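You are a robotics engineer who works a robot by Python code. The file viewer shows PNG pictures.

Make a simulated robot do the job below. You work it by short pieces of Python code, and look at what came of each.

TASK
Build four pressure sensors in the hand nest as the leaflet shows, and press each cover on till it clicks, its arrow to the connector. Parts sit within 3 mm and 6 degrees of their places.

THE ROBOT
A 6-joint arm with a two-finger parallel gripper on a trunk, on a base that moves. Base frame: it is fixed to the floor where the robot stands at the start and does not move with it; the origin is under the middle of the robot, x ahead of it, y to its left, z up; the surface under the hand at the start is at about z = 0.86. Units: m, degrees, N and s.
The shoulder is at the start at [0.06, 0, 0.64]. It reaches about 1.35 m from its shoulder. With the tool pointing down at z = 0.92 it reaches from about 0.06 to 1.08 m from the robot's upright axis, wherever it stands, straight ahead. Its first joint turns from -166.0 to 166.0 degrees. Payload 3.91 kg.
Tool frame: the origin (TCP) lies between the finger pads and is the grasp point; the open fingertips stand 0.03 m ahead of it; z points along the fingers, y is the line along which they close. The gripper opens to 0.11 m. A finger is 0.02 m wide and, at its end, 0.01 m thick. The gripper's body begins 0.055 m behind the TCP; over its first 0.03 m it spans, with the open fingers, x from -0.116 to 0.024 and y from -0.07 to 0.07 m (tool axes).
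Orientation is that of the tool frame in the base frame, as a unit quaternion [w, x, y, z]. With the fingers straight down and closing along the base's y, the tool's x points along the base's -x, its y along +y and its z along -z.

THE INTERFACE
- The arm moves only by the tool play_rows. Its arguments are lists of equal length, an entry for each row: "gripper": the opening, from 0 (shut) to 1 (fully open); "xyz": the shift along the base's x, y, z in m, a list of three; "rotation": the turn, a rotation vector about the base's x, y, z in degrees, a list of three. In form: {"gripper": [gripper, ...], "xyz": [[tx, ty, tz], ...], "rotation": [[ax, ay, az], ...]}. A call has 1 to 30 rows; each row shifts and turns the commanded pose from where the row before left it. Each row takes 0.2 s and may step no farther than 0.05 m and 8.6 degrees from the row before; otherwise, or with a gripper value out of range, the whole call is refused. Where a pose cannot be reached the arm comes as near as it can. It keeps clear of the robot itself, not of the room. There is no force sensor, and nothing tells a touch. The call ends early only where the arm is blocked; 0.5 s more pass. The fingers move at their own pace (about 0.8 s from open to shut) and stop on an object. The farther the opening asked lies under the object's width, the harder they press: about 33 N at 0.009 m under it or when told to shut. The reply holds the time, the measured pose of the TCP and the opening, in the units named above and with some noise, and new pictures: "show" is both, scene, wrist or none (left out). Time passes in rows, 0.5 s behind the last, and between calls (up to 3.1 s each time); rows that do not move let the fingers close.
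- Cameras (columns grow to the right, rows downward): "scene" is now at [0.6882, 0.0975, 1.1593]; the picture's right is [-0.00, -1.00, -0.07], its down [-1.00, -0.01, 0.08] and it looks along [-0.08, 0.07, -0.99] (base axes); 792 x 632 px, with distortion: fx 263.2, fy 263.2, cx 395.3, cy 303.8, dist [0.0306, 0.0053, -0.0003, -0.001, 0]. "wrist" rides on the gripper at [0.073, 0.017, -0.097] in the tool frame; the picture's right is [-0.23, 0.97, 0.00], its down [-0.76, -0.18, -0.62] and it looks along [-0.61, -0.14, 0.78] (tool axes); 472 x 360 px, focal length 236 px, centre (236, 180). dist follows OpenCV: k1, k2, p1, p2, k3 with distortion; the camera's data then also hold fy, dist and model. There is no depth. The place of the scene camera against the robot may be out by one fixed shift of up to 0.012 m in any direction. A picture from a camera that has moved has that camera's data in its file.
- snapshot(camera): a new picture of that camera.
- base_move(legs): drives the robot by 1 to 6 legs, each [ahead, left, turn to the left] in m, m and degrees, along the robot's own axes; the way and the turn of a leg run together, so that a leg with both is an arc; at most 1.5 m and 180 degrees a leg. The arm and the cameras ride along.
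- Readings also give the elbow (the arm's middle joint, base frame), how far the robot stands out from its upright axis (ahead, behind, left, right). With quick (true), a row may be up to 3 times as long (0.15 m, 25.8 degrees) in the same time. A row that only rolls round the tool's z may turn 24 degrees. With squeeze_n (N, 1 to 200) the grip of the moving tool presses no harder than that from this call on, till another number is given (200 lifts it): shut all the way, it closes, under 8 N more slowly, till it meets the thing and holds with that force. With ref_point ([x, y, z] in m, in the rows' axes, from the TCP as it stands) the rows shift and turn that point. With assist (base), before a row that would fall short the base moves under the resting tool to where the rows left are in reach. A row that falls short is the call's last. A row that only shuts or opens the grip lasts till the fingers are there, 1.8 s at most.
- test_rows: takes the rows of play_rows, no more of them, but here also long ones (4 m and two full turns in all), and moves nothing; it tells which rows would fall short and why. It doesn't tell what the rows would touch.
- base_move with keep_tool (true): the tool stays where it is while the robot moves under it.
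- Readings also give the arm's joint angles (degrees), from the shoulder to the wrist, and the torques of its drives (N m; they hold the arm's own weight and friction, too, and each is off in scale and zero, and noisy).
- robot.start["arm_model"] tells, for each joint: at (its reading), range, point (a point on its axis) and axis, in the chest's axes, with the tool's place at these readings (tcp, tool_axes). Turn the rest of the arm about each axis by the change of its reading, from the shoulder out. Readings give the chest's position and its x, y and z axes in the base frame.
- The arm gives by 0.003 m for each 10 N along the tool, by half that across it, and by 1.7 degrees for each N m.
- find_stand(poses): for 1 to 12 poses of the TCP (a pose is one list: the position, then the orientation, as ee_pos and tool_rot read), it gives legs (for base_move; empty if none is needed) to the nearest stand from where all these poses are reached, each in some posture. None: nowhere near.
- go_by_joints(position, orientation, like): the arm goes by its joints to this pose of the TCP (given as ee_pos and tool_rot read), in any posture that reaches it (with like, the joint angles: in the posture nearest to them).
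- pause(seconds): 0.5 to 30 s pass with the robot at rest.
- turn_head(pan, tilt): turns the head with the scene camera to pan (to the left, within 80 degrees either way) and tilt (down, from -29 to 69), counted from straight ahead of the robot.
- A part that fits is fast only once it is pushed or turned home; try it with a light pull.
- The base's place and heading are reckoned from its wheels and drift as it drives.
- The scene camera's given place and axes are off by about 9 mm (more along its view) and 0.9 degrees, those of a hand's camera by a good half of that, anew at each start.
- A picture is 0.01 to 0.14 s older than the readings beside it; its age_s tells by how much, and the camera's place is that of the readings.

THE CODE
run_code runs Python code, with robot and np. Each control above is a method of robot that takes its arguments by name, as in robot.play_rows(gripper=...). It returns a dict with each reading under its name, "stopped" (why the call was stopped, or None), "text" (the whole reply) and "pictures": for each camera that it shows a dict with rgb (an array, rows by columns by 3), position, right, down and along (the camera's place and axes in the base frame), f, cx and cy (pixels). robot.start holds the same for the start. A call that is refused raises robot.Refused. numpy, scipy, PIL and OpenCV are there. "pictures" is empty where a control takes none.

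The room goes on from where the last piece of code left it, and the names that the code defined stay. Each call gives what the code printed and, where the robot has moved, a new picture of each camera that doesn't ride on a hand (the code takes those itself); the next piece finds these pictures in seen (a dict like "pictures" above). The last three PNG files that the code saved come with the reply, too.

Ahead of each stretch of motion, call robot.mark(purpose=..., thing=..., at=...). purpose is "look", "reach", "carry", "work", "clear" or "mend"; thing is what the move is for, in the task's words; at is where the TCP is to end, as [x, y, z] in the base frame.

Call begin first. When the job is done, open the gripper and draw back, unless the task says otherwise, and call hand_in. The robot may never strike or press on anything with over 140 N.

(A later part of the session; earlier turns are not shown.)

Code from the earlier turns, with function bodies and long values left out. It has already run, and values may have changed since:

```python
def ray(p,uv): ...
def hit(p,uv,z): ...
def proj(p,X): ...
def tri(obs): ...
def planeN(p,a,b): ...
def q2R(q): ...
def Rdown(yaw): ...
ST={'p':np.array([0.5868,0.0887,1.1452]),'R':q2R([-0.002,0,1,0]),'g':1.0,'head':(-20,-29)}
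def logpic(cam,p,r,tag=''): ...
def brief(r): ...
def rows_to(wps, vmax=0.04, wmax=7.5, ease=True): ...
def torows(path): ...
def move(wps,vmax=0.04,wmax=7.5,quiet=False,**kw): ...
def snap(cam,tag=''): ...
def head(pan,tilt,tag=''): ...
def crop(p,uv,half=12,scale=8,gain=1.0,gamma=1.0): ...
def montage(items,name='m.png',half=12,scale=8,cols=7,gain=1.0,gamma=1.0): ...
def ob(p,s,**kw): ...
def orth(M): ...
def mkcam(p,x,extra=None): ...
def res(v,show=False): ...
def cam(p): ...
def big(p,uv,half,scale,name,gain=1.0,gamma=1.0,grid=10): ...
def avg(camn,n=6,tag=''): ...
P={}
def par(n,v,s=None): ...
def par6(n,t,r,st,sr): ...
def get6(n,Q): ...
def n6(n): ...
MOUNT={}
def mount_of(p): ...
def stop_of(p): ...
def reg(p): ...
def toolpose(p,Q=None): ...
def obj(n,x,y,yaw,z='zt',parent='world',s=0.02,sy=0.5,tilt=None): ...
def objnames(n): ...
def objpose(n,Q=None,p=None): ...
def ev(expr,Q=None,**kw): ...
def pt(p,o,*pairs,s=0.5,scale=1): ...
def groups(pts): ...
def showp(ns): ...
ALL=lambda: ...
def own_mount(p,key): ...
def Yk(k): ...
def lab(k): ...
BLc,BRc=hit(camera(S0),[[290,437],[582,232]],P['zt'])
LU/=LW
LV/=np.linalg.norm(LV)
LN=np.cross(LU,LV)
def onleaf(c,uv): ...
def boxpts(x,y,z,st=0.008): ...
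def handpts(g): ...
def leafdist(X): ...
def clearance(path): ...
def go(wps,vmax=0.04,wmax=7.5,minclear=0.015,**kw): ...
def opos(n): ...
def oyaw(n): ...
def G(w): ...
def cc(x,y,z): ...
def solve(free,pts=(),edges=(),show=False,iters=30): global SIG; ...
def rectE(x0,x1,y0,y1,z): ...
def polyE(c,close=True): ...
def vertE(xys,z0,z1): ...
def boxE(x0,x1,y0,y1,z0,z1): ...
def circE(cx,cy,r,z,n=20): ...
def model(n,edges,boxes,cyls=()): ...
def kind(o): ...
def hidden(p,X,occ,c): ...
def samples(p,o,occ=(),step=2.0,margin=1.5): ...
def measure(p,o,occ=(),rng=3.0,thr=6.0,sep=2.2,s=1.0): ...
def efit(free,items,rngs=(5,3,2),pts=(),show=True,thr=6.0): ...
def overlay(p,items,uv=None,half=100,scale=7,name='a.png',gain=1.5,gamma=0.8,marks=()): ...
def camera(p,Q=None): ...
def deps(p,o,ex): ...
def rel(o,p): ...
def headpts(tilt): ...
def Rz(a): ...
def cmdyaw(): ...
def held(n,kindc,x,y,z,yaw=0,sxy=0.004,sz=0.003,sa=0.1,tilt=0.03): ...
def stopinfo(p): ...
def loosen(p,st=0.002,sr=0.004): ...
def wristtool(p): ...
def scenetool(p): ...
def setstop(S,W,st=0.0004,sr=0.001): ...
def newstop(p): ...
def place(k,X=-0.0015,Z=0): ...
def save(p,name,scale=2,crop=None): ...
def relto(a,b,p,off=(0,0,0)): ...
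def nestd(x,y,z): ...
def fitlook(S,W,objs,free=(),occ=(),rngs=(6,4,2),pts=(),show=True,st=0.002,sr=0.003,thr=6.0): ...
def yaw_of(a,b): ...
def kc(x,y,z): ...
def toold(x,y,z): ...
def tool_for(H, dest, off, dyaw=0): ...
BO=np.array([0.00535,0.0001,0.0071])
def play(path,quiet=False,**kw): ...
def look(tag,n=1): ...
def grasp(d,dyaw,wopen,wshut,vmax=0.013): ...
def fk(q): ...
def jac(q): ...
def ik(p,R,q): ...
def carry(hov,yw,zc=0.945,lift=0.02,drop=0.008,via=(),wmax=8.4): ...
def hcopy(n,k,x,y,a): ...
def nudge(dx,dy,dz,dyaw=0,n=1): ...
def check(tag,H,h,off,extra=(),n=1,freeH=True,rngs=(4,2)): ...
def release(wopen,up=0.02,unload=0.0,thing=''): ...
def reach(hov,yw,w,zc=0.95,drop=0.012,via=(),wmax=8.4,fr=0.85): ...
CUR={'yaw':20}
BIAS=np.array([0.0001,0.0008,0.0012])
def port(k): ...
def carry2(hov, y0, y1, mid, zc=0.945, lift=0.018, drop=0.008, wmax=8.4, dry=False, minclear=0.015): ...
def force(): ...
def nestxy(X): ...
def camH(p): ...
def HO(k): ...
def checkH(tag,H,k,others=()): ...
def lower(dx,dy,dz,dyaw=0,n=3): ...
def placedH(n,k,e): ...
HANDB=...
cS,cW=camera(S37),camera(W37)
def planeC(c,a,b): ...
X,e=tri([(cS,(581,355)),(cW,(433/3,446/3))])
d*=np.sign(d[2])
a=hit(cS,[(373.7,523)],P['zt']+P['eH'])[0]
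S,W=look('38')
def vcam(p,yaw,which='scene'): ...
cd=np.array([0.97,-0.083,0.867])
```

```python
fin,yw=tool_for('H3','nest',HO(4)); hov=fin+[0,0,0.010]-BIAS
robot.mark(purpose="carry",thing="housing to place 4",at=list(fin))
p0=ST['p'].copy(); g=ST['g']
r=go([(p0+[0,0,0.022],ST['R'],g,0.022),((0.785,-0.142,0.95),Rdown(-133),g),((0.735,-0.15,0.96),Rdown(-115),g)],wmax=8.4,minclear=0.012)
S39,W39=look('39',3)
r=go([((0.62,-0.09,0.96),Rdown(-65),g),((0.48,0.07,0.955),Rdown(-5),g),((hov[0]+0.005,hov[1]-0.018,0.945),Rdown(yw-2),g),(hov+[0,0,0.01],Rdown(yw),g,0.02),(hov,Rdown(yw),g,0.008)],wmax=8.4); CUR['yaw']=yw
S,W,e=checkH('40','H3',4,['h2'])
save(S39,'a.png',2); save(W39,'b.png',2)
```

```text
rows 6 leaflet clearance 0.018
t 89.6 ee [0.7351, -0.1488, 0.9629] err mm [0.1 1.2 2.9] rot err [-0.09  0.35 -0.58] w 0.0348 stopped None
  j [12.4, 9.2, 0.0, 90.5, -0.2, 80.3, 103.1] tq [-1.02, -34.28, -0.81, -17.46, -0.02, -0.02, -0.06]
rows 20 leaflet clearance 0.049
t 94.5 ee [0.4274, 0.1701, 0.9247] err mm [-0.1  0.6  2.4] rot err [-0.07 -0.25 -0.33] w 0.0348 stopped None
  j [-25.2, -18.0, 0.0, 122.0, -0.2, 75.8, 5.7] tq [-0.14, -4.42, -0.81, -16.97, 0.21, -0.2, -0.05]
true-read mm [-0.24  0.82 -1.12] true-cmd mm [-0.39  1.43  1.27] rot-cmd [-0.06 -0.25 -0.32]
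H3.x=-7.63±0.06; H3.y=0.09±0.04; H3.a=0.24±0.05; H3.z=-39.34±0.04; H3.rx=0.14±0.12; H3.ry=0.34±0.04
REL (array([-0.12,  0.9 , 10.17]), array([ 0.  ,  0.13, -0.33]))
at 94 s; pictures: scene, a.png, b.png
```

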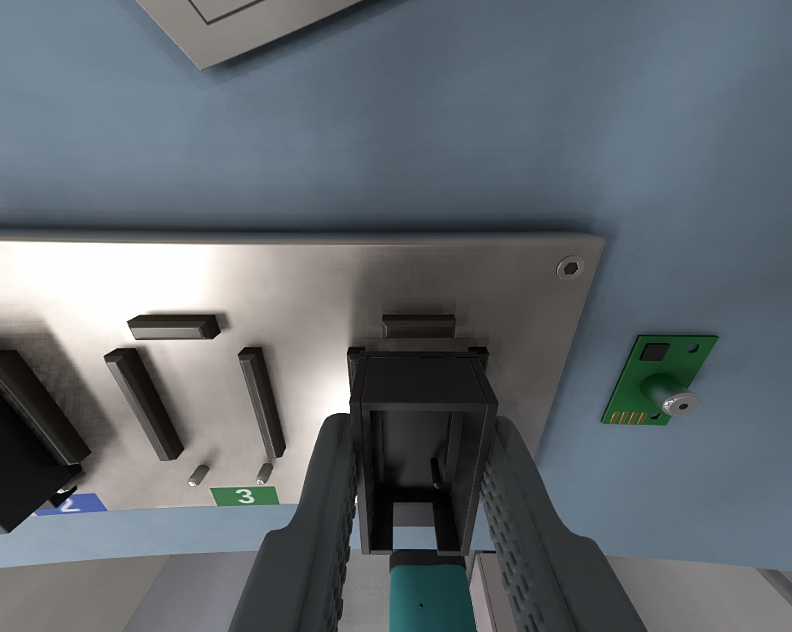

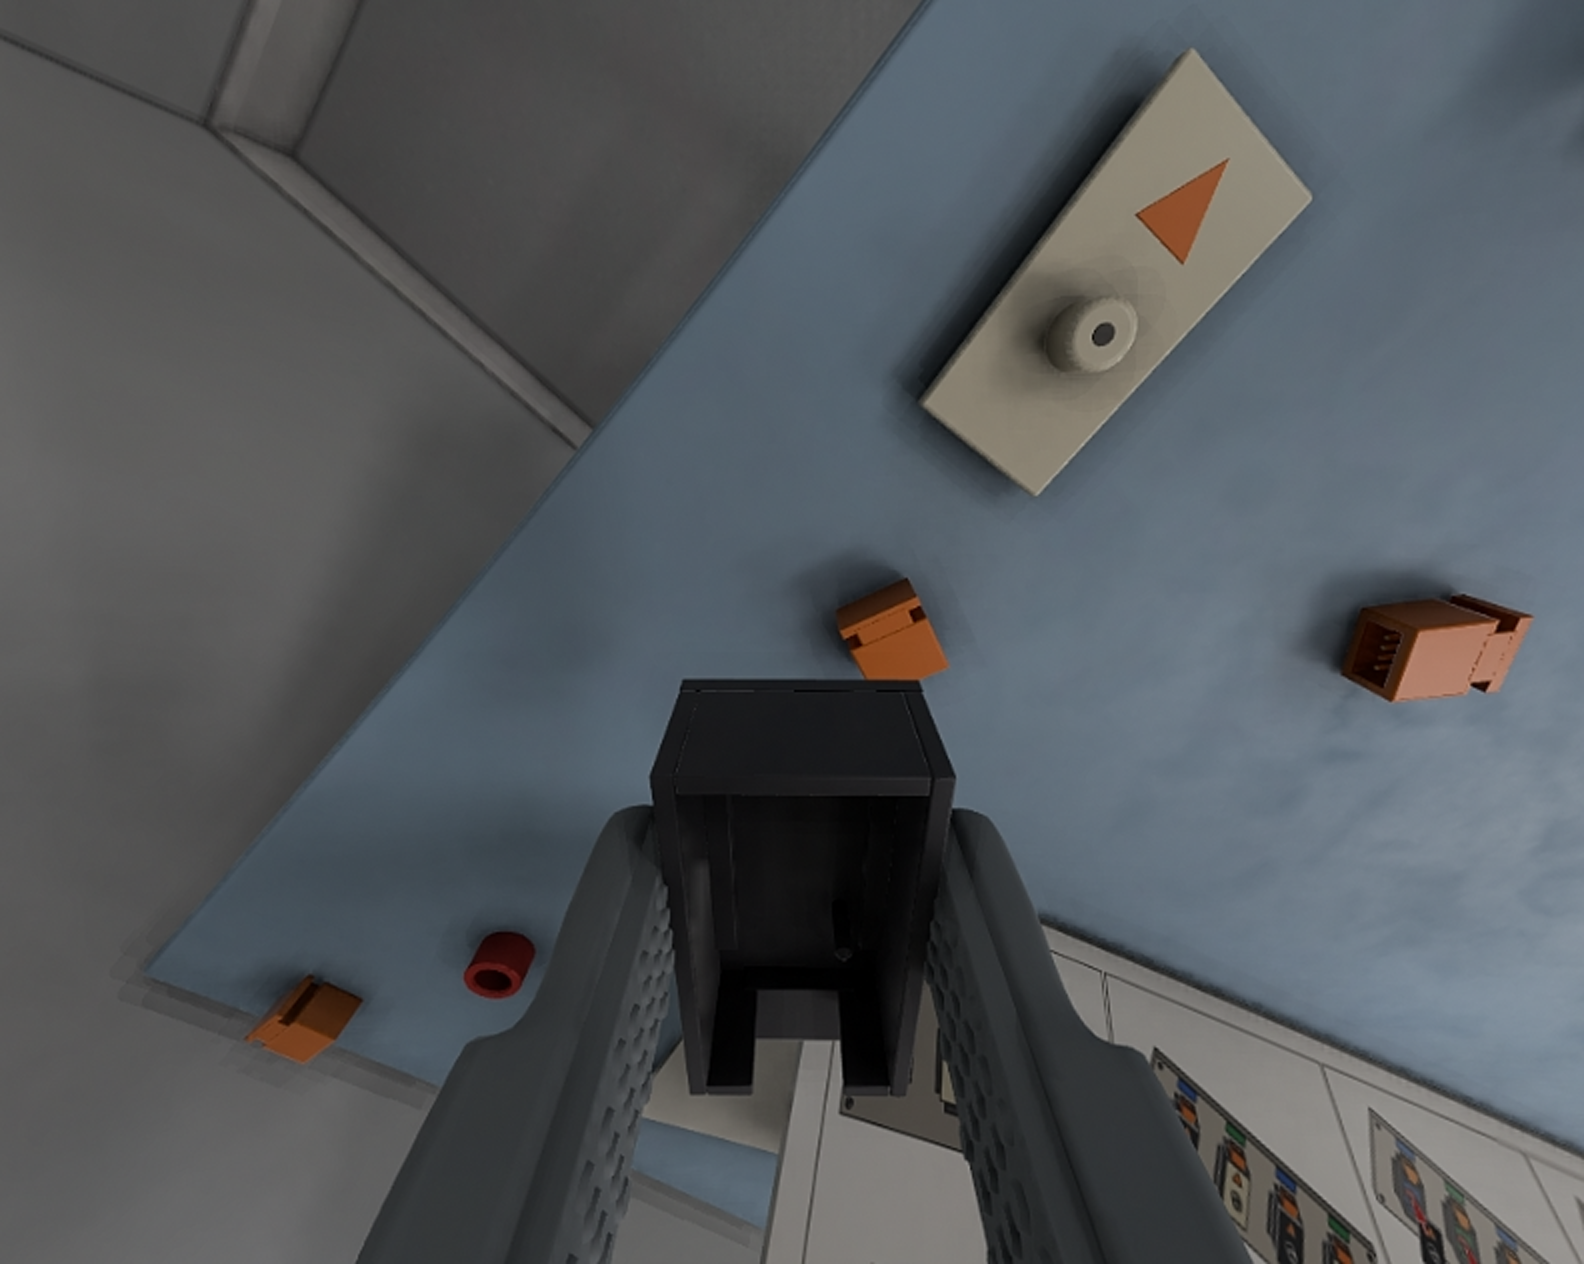

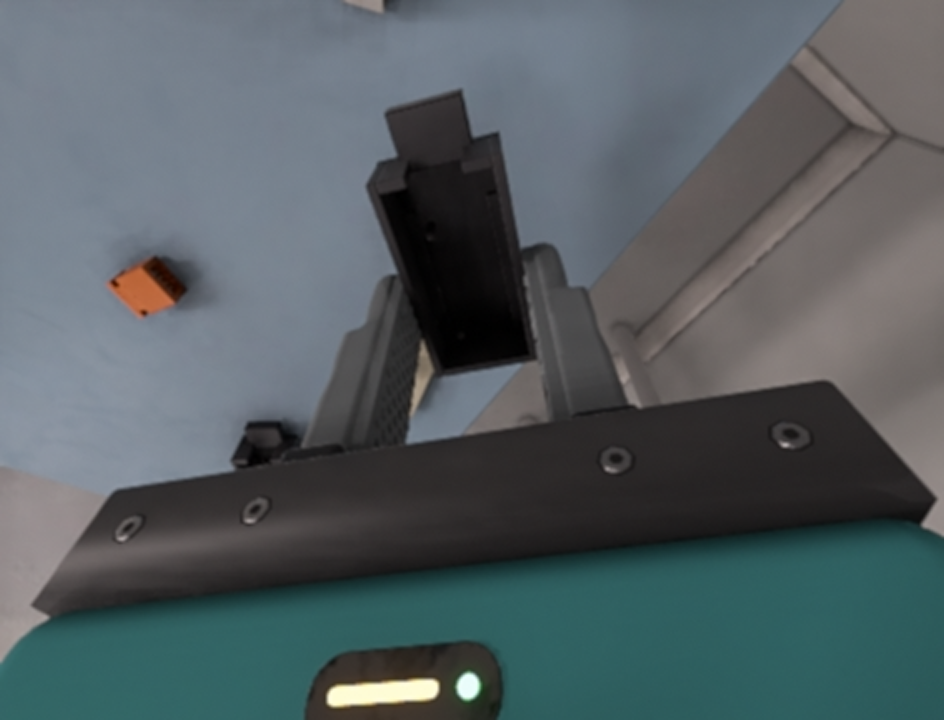

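```python
r=lower(0.1,-0.7,-10.9,0.3,n=4)
S,W,e=checkH('41','H3',4,['h2'])
```

```text
t 95.6 ee [0.4283, 0.1703, 0.9139] err mm [0.4 1.4 2.5] rot err [-0.11 -0.02 -0.17] w 0.0348 stopped None
  j [-24.9, -17.7, 0.0, 122.9, -0.2, 74.8, 5.0] tq [-0.08, -3.85, -0.61, -17.83, 0.19, -0.79, -0.05]
true-read mm [-0.24 -0.45 -0.23] true-cmd mm [0.18 0.99 2.26] rot-cmd [-0.1  -0.09 -0.17]
H3.x=-7.65±0.06; H3.y=0.10±0.04; H3.a=0.27±0.05; H3.z=-39.34±0.04; H3.rx=0.18±0.12; H3.ry=0.36±0.04
REL (array([ 0.24, -0.45,  0.28]), array([0.06, 0.31, 0.16]))
at 96 s; pictures: scene
```

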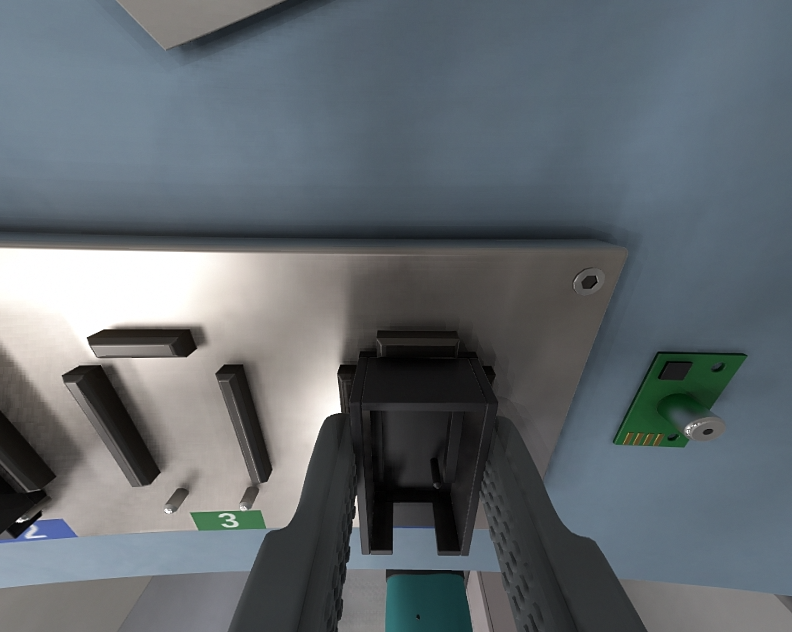

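```python
placedH('h4',4,e)
release(0.046,up=0.022,thing='housing in place 4')
zt=P['zt']; print(opos('hC'),oyaw('hC'))
yw=oyaw('hC')+180
hov=np.array([*opos('hC')[:2],zt+0.063])-BIAS
robot.mark(purpose="reach",thing="housing for place 3",at=[hov[0],hov[1],zt+0.039])
r=reach(hov,yw,0.046,zc=0.955)
S,W=look('42')
fitlook(S,W,['hC'],['hC'],['hC'],rngs=(8,5,3,2))
print(rel('hC',S))
overlay(S,['hC'],half=100,scale=5,name='a.png'); overlay(W,['hC'],half=120,scale=4,name='b.png')
```

```text
[ 0.52223506 -0.21314318  0.85981043] -126.67242144239206
rows 13 leaflet clearance 0.067
t 100.6 ee [0.5217, -0.2131, 0.9241] err mm [-0.4  0.8  2.5] rot err [ 0.26  0.   -0.2 ] w 0.0458 stopped None
  j [24.9, -7.6, 0.0, 113.3, 0.3, 74.2, -78.0] tq [-1.69, -15.64, -0.86, -16.87, 0.2, -0.1, 0.01]
   S42 hC edges 482 rms 0.45 med 0.15
   W42 hC edges 278 rms 0.37 med 0.21
true-read mm [ 1.42  0.9  -1.31] true-cmd mm [0.99 1.74 1.18] rot-cmd [ 0.29 -0.01 -0.18]
(array([ -0.51,   0.88, -62.98]), array([  -0.38,   -0.26, -179.67]))
at 101 s; pictures: scene, a.png, b.png
```

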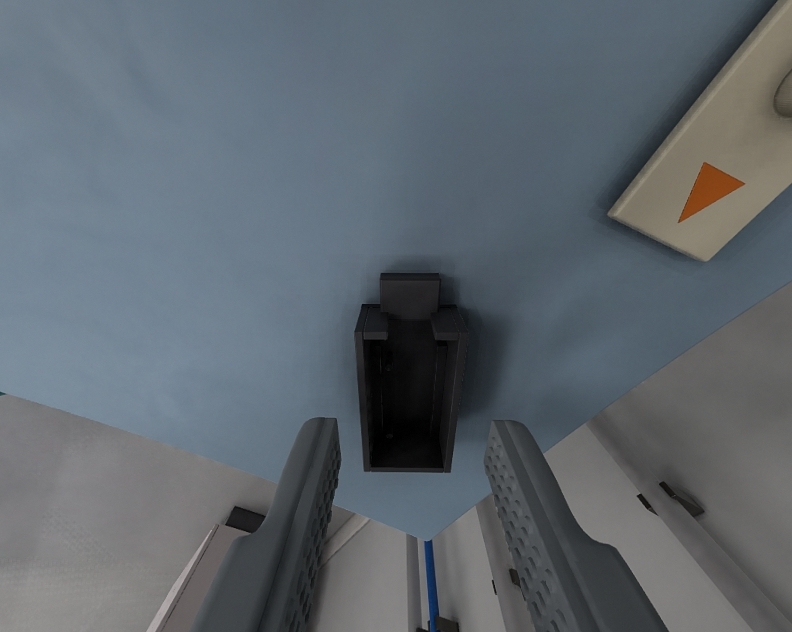

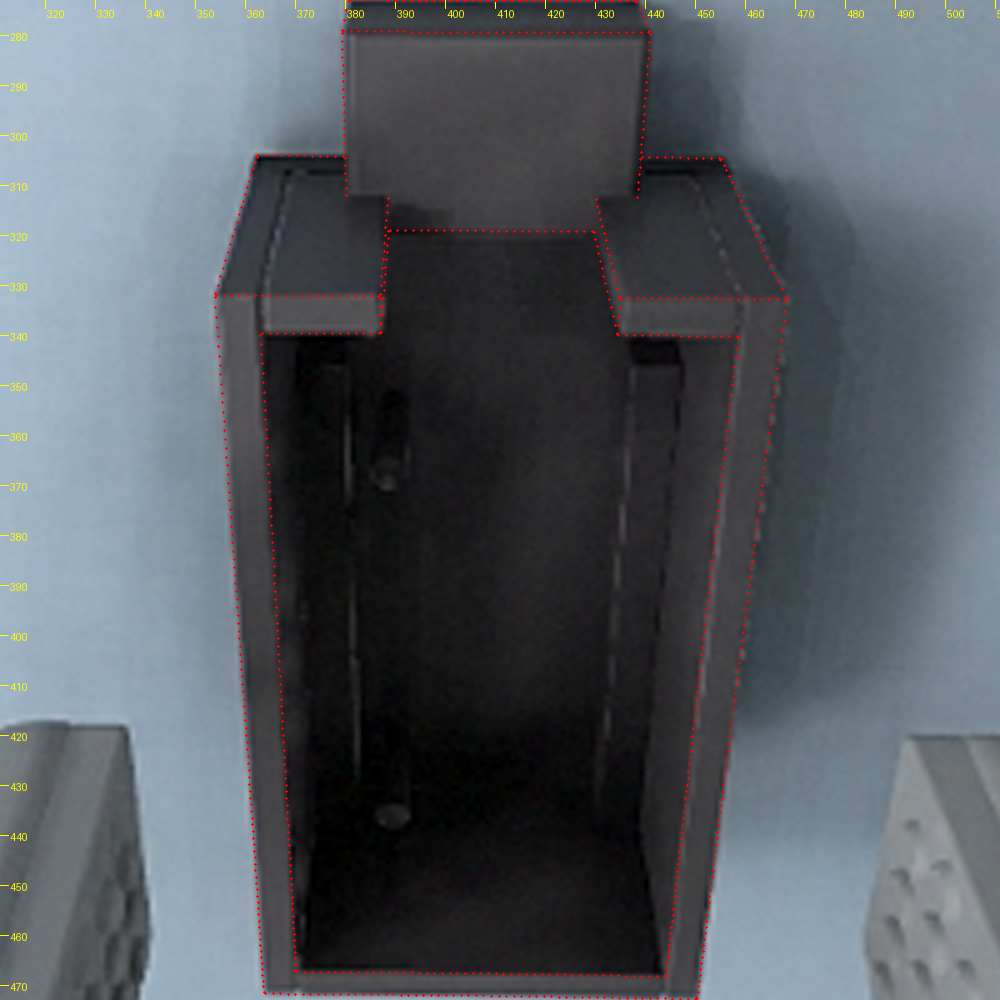

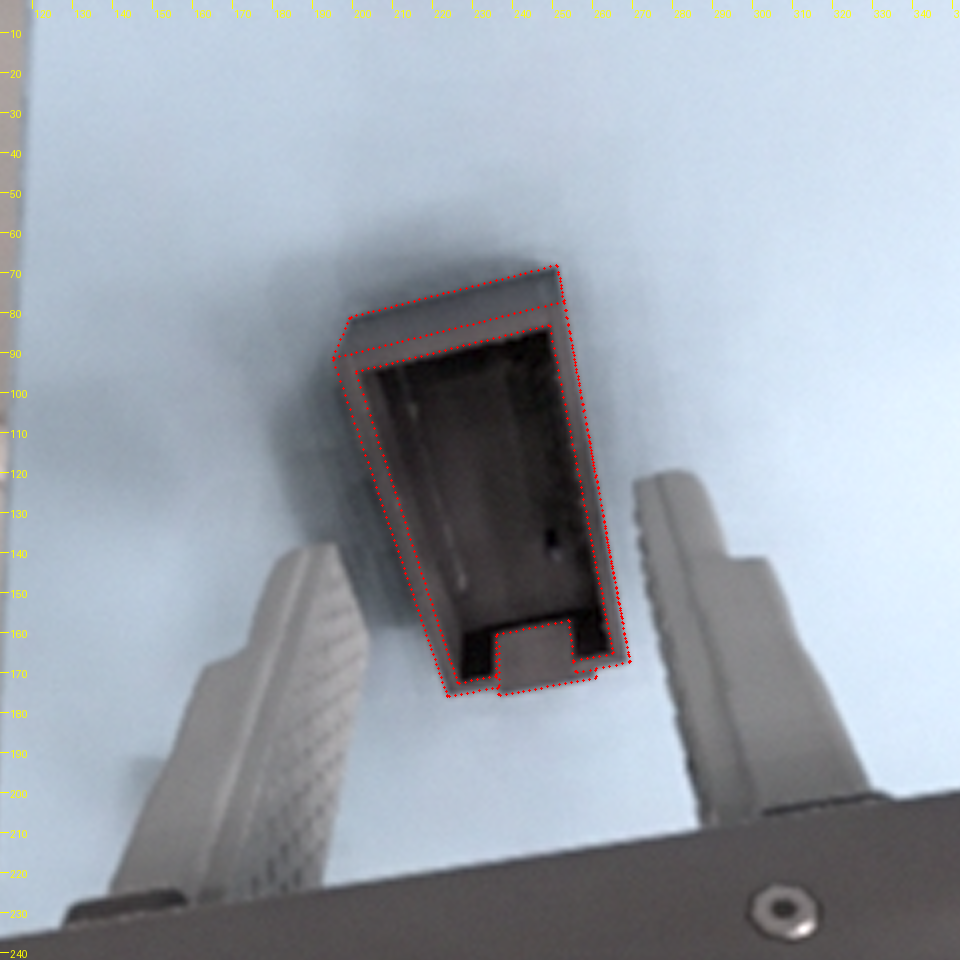

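```python
d,a=rel('hC',S)
r=grasp((d[0]*0.8,d[1]*0.8,d[2]+39),((a[2]+360)%360-180),0.046,0.027)
held('H4','h',0,0,-0.039,yaw=180)
S,W=look('43')
fitlook(S,W,['H4'],['H4'],['H4'],rngs=(5,3,2))
showp(objnames('H4'))
pos,yaw=tool_for('H4','nest',HO(3)); print(pos,yaw,CUR)
y1=yaw%360
hov=pos+[0,0,0.010]-BIAS
p0=ST['p']; y0=cmdyaw()
mid=[(p0[0]-0.01,p0[1]+0.02,0.955,y0+12),(0.44,0.0,0.965,(y0+y1)/2),(hov[0]+0.0,hov[1]-0.02,0.958,y1-8),(hov[0],hov[1],hov[2]+0.02,y1)]
print(carry2(hov,y0,y1,mid,dry=True),hov)
```

```text
t 102.4 ee [0.5223, -0.2121, 0.8998] err mm [1.  1.7 2.2] rot err [ 0.26  0.   -0.17] w 0.035 stopped None
  j [24.9, -7.1, 0.0, 115.3, 0.3, 71.8, -78.5] tq [-0.79, -15.41, -0.96, -16.57, 0.23, 0.15, 0.04]
   S43 H4 edges 563 rms 0.65 med 0.22
   W43 H4 edges 233 rms 0.45 med 0.28
true-read mm [ 0.2  -0.75 -0.34] true-cmd mm [1.18 1.   1.82] rot-cmd [ 0.27  0.08 -0.1 ]
H4.x=-0.93±0.05; H4.y=-0.01±0.04; H4.a=179.80±0.05; H4.z=-39.41±0.04; H4.rx=0.30±0.12; H4.ry=-0.24±0.05
[0.39208963 0.24235985 0.91345171] -159.63870163374227 {'yaw': np.float64(53.327578557607936)}
(21, np.float64(0.07106707375637604)) [0.39198963 0.24155985 0.92225171]
at 102 s; pictures: scene
```

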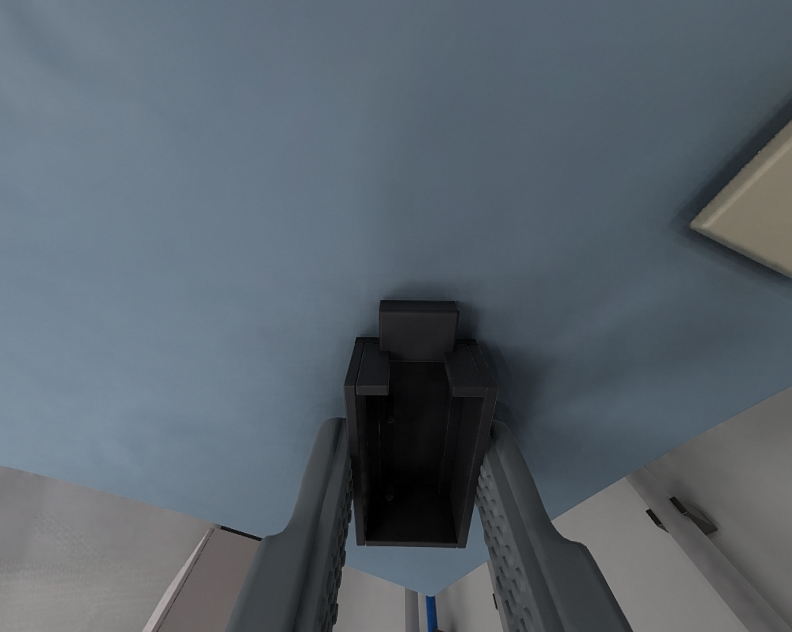

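```python
robot.mark(purpose="carry",thing="housing to place 3 of the nest",at=list(pos))
r=carry2(hov,y0,y1,mid)
S,W,e=checkH('44','H4',3,others=['h2','h4'])
overlay(S,['H4',('nest',['H4'])],half=160,scale=3,name='a.png'); overlay(W,['H4',('nest',['H4'])],half=120,scale=4,name='b.png')
```

```text
rows 21 leaflet clearance 0.071
t 107.7 ee [0.3929, 0.2427, 0.925] err mm [0.9 1.1 2.7] rot err [-0.15  0.21 -0.21] w 0.035 stopped None
  j [-36.2, -17.2, 0.0, 121.4, 0.0, 76.0, -164.0] tq [-0.85, -6.1, -0.54, -16.58, 0.24, 0.03, 0.02]
true-read mm [-0.01 -0.33 -1.09] true-cmd mm [0.9  0.81 1.66] rot-cmd [-0.09  0.04 -0.22]
H4.x=-0.84±0.05; H4.y=-0.18±0.04; H4.a=179.84±0.05; H4.z=-39.42±0.04; H4.rx=0.15±0.13; H4.ry=-0.27±0.05
REL (array([ 0.61, -0.14, 10.45]), array([ 0.07, -0.2 , -0.17]))
at 108 s; pictures: scene, a.png, b.png
```

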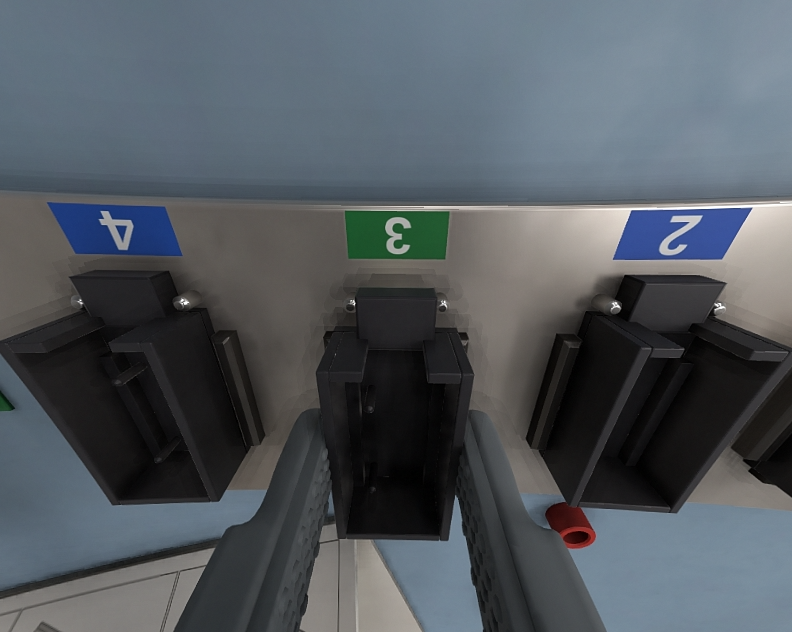

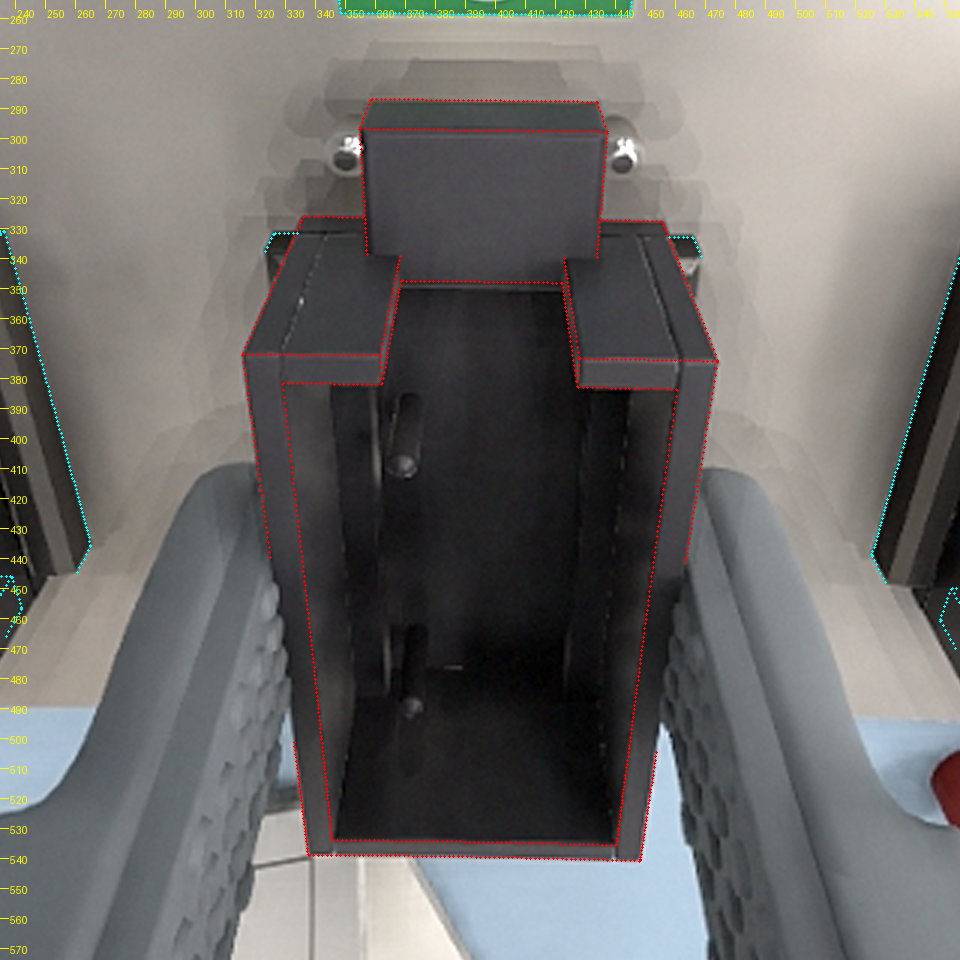

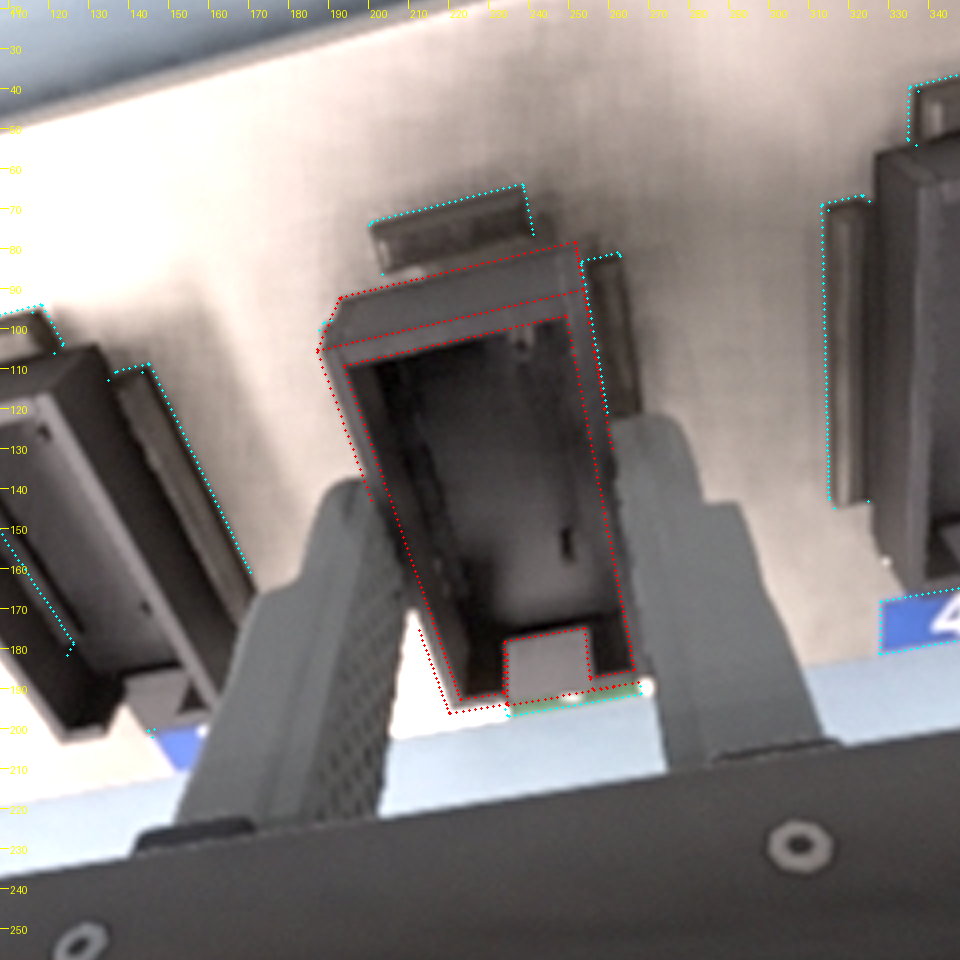

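```python
r=lower(-0.45,0.1,-(e[0][2]+0.7),0.15,n=4)
S,W,e=checkH('45','H4',3,others=['h2','h4'])
```

```text
t 108.8 ee [0.3922, 0.2403, 0.9138] err mm [ 0.7 -1.2  2.7] rot err [-0.15  0.21 -0.36] w 0.035 stopped None
  j [-36.2, -17.0, 0.0, 122.4, -0.1, 74.8, -163.9] tq [-1.67, -3.91, -0.34, -16.57, 0.19, -0.12, 0.01]
true-read mm [ 0.18  1.69 -0.59] true-cmd mm [0.85 0.49 2.11] rot-cmd [-0.12  0.04 -0.38]
H4.x=-0.77±0.05; H4.y=-0.16±0.04; H4.a=179.78±0.05; H4.z=-39.36±0.04; H4.rx=0.06±0.14; H4.ry=-0.25±0.05
REL (array([-0.07, -0.37, -0.19]), array([-0.04, -0.17, -0.24]))
at 109 s; pictures: scene
```

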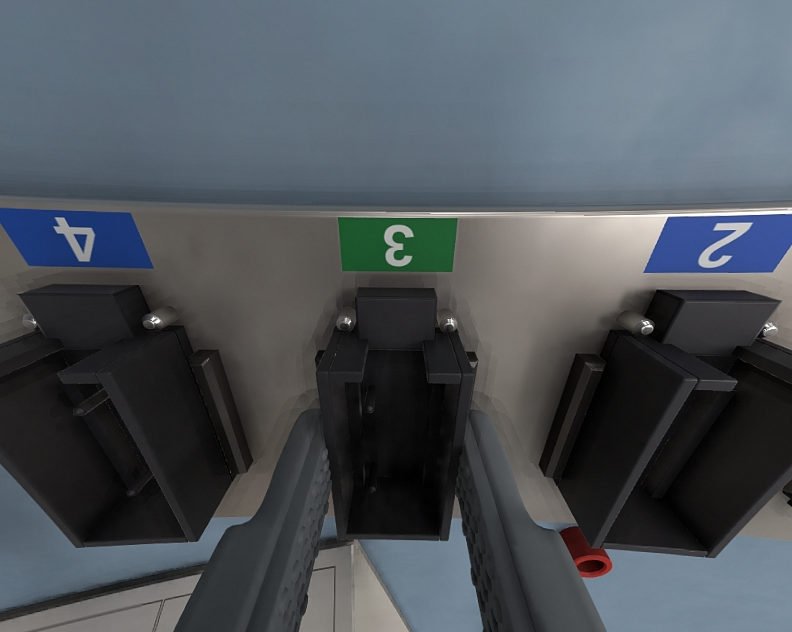

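```python
placedH('h3',3,e)
release(0.046,up=0.024,thing='housing in place 3')
print(opos('gA'),oyaw('gA'))
yw=oyaw('gA')+90
hov=np.array([*opos('gA')[:2],zt+0.058])-BIAS
robot.mark(purpose="reach",thing="green board for place 3",at=[hov[0],hov[1],zt+0.0355])
r=reach(hov,yw,0.024,zc=0.948)
S,W=look('46')
fitlook(S,W,['gA'],['gA'],['gA'],rngs=(8,5,3,2))
print(rel('gA',S))
overlay(S,['gA'],half=100,scale=5,name='a.png'); overlay(W,['gA'],half=80,scale=6,name='b.png')
```

```text
[0.4569714  0.07072558 0.85981043] 20.153050978148617
rows 14 leaflet clearance 0.075
t 113.6 ee [0.458, 0.0704, 0.9173] err mm [1.1 0.5 0.7] rot err [ 0.29  0.22 -0.2 ] w 0.0248 stopped None
  j [-9.9, -17.9, 0.0, 122.5, 0.3, 75.5, -100.2] tq [-1.55, -4.88, -0.88, -16.76, 0.2, -0.04, -0.04]
   S46 gA edges 123 rms 0.30 med 0.10
   W46 gA edges 71 rms 0.52 med 0.22
true-read mm [0.22 0.44 1.27] true-cmd mm [1.35 0.91 1.96] rot-cmd [ 0.3   0.21 -0.14]
(array([  0.74,   0.84, -58.77]), array([ -0.35,   0.2 , -89.97]))
at 114 s; pictures: scene, a.png, b.png
```

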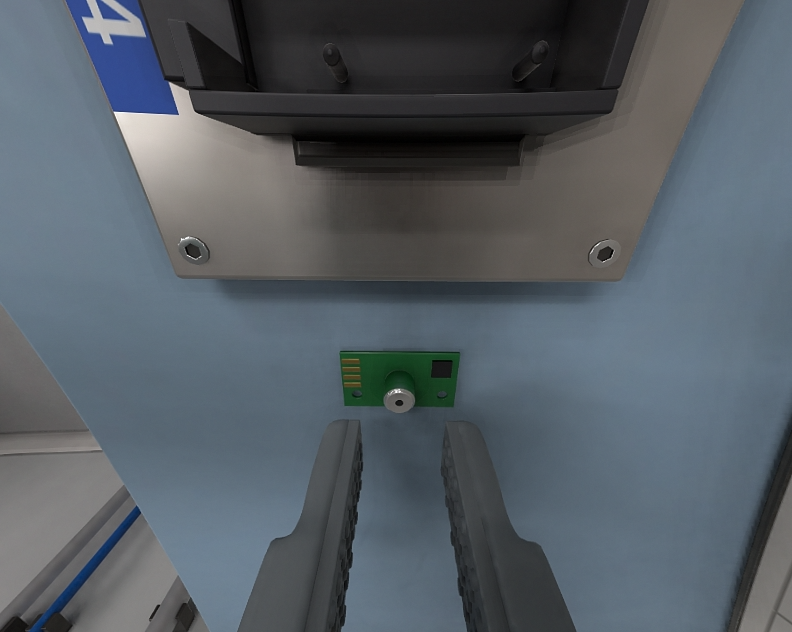

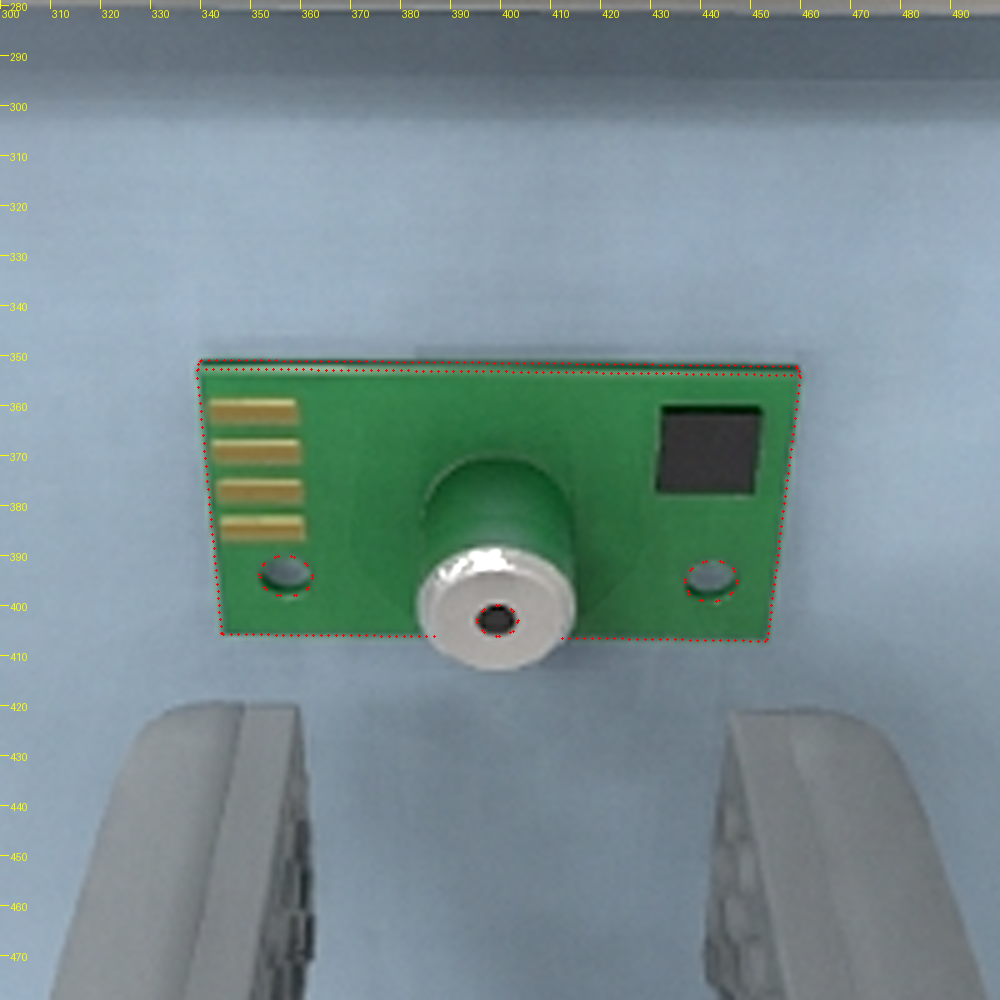

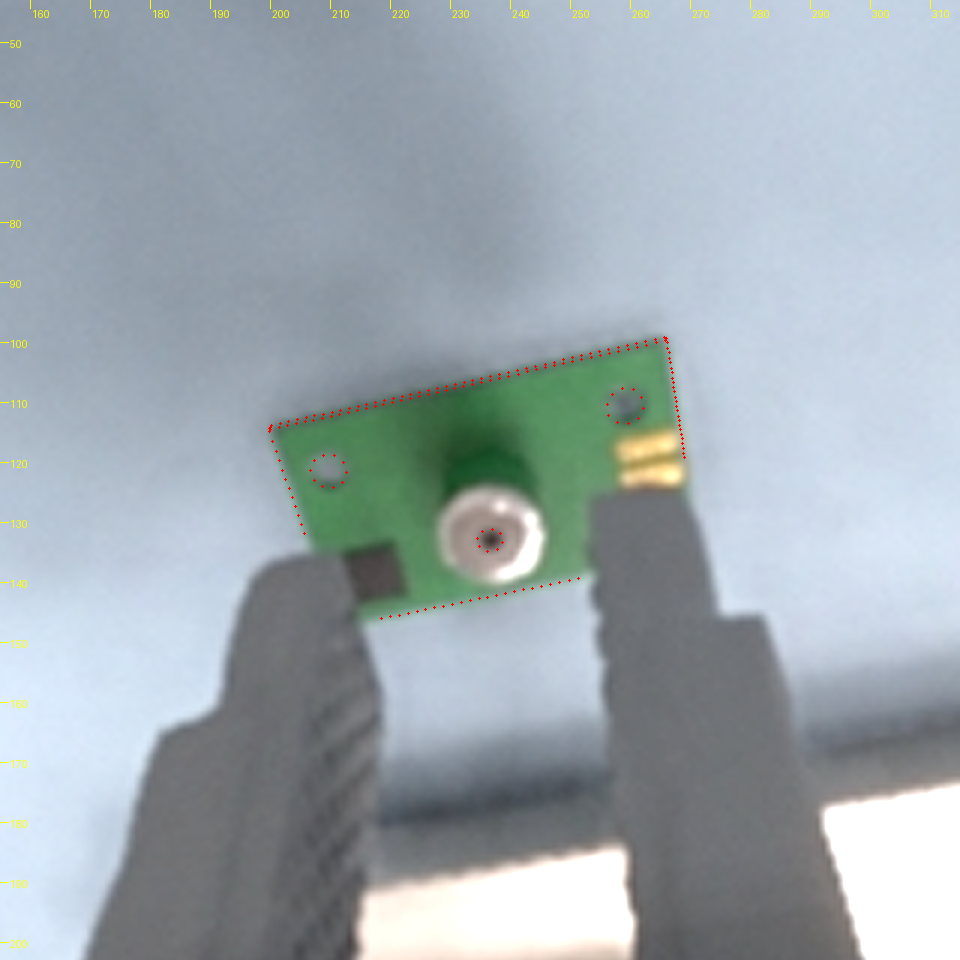

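```python
print(HANDB.min(0),HANDB.max(0), camera(S)['position']-S['ee'])
d,a=rel('gA',S)
r=grasp((d[0]*0.8,d[1]*0.8,d[2]+35.5),a[2]+90,0.020,0.003)
held('G3','g',0,0,-0.0355,yaw=-90)
S,W=look('47')
fitlook(S,W,['G3'],['G3'],['G3'],rngs=(5,3,2))
showp(objnames('G3'))
overlay(S,['G3'],half=100,scale=5,name='a.png')
pos,yaw=tool_for('G3','h3',BO); print(pos,yaw,CUR)
```

```text
[-0.14580167 -0.08       -0.3       ] [ 0.1        0.08      -0.0203514] [-0.02788586  0.07134477  0.0307424 ]
t 115.5 ee [0.456, 0.0712, 0.8939] err mm [-0.   1.   0.6] rot err [ 0.29  0.22 -0.23] w 0.0106 stopped None
  j [-10.0, -17.6, 0.0, 124.8, 0.4, 72.7, -100.1] tq [-0.44, -4.89, -0.42, -17.06, 0.31, 0.12, -0.04]
   S47 G3 edges 216 rms 0.36 med 0.36
   W47 G3 edges 54 rms 0.51 med 0.37
true-read mm [0.71 0.3  0.52] true-cmd mm [0.67 1.25 1.08] rot-cmd [ 0.33  0.11 -0.15]
G3.x=0.48±0.18; G3.y=-0.03±0.05; G3.a=-89.83±0.29; G3.z=-34.99±0.11; G3.rx=-0.82±0.73; G3.ry=-0.05±0.31
[0.39815687 0.24377852 0.91612829] 109.74567518381191 {'yaw': np.float64(110.15305097814861)}
at 116 s; pictures: scene, a.png
```

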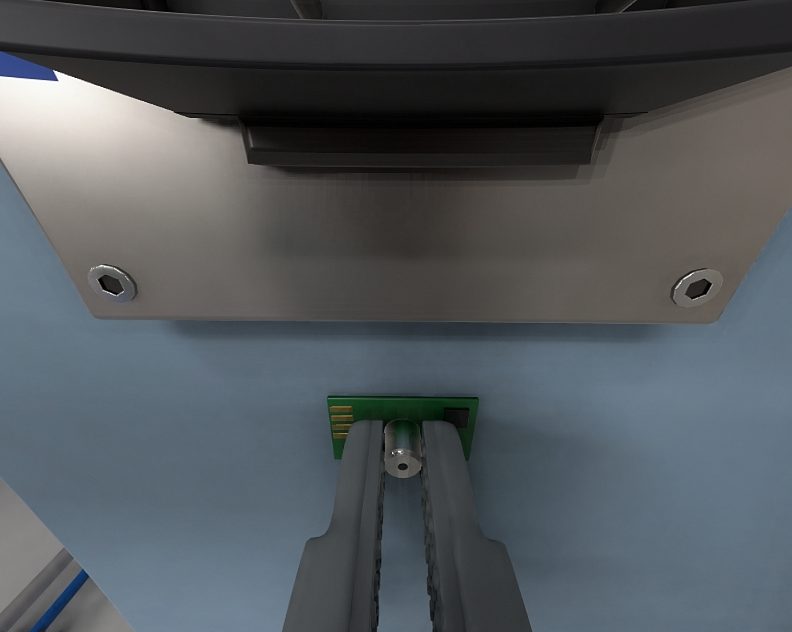

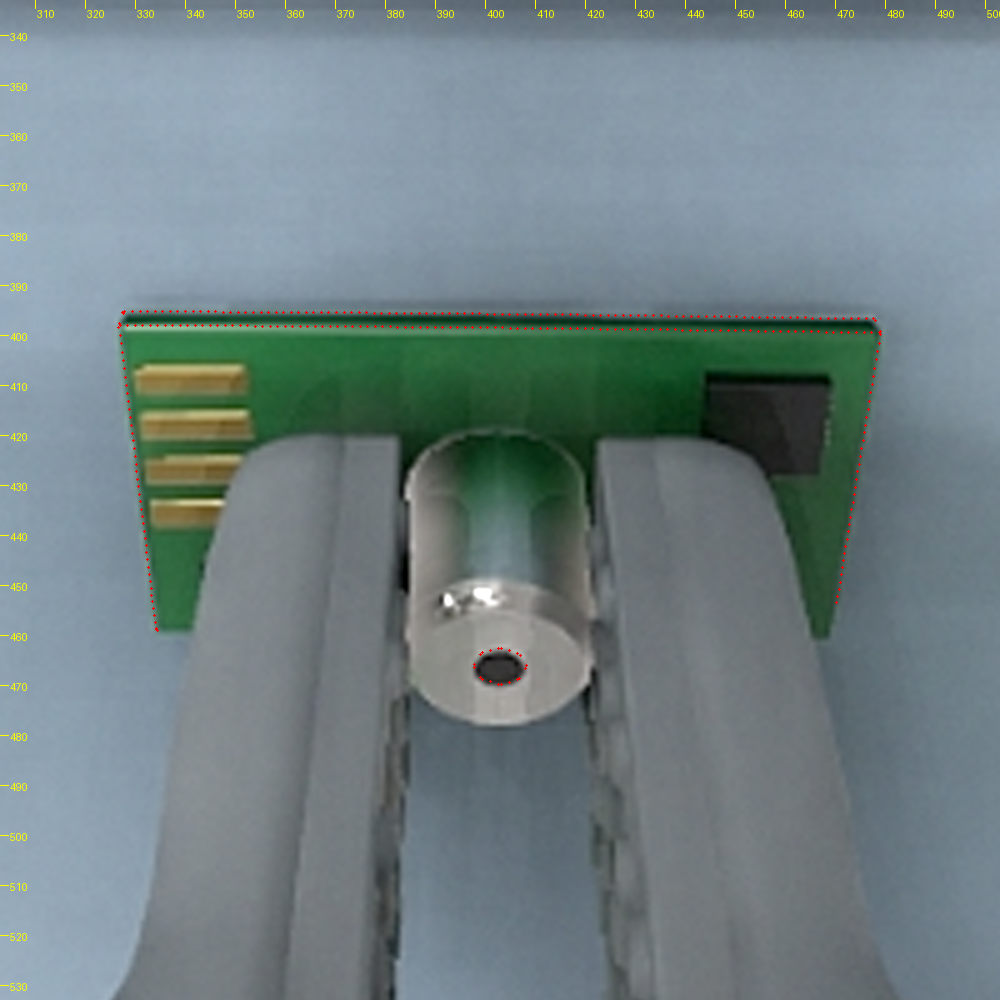

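```python
hov=pos+[0,0,0.0175]-BIAS
robot.mark(purpose="carry",thing="green board into housing 3",at=list(pos))
r=carry(hov,yaw,zc=0.946); CUR['yaw']=yaw
S,W,e=check('48','G3','h3',BO,extra=['h2','h4'])
overlay(S,['G3',('h3',['G3'])],half=160,scale=3,name='a.png'); overlay(W,['G3',('h3',['G3'])],half=80,scale=6,name='b.png')
```

```text
rows 9 leaflet clearance 0.069
t 117.7 ee [0.3979, 0.2432, 0.9337] err mm [-0.2  0.2  1.3] rot err [ 0.41 -0.01 -0.21] w 0.0106 stopped None
  j [-35.7, -16.9, 0.0, 120.1, 0.2, 76.5, -73.8] tq [-0.63, -5.56, -0.66, -17.17, 0.42, -0.1, -0.14]
true-read mm [0.99 0.14 0.1 ] true-cmd mm [0.83 0.36 1.37] rot-cmd [ 0.22  0.01 -0.24]
G3.x=0.63±0.18; G3.y=-0.01±0.05; G3.a=-89.65±0.29; G3.z=-34.78±0.11; G3.rx=-0.76±0.76; G3.ry=-0.13±0.31; h3.x=-1.62±0.06; h3.y=-40.35±0.06; h3.a=-0.30±0.10
REL (array([ 0.47, -0.39, 17.89]), array([-0.55, -0.2 , -0.  ]))
at 118 s; pictures: scene, a.png, b.png
```

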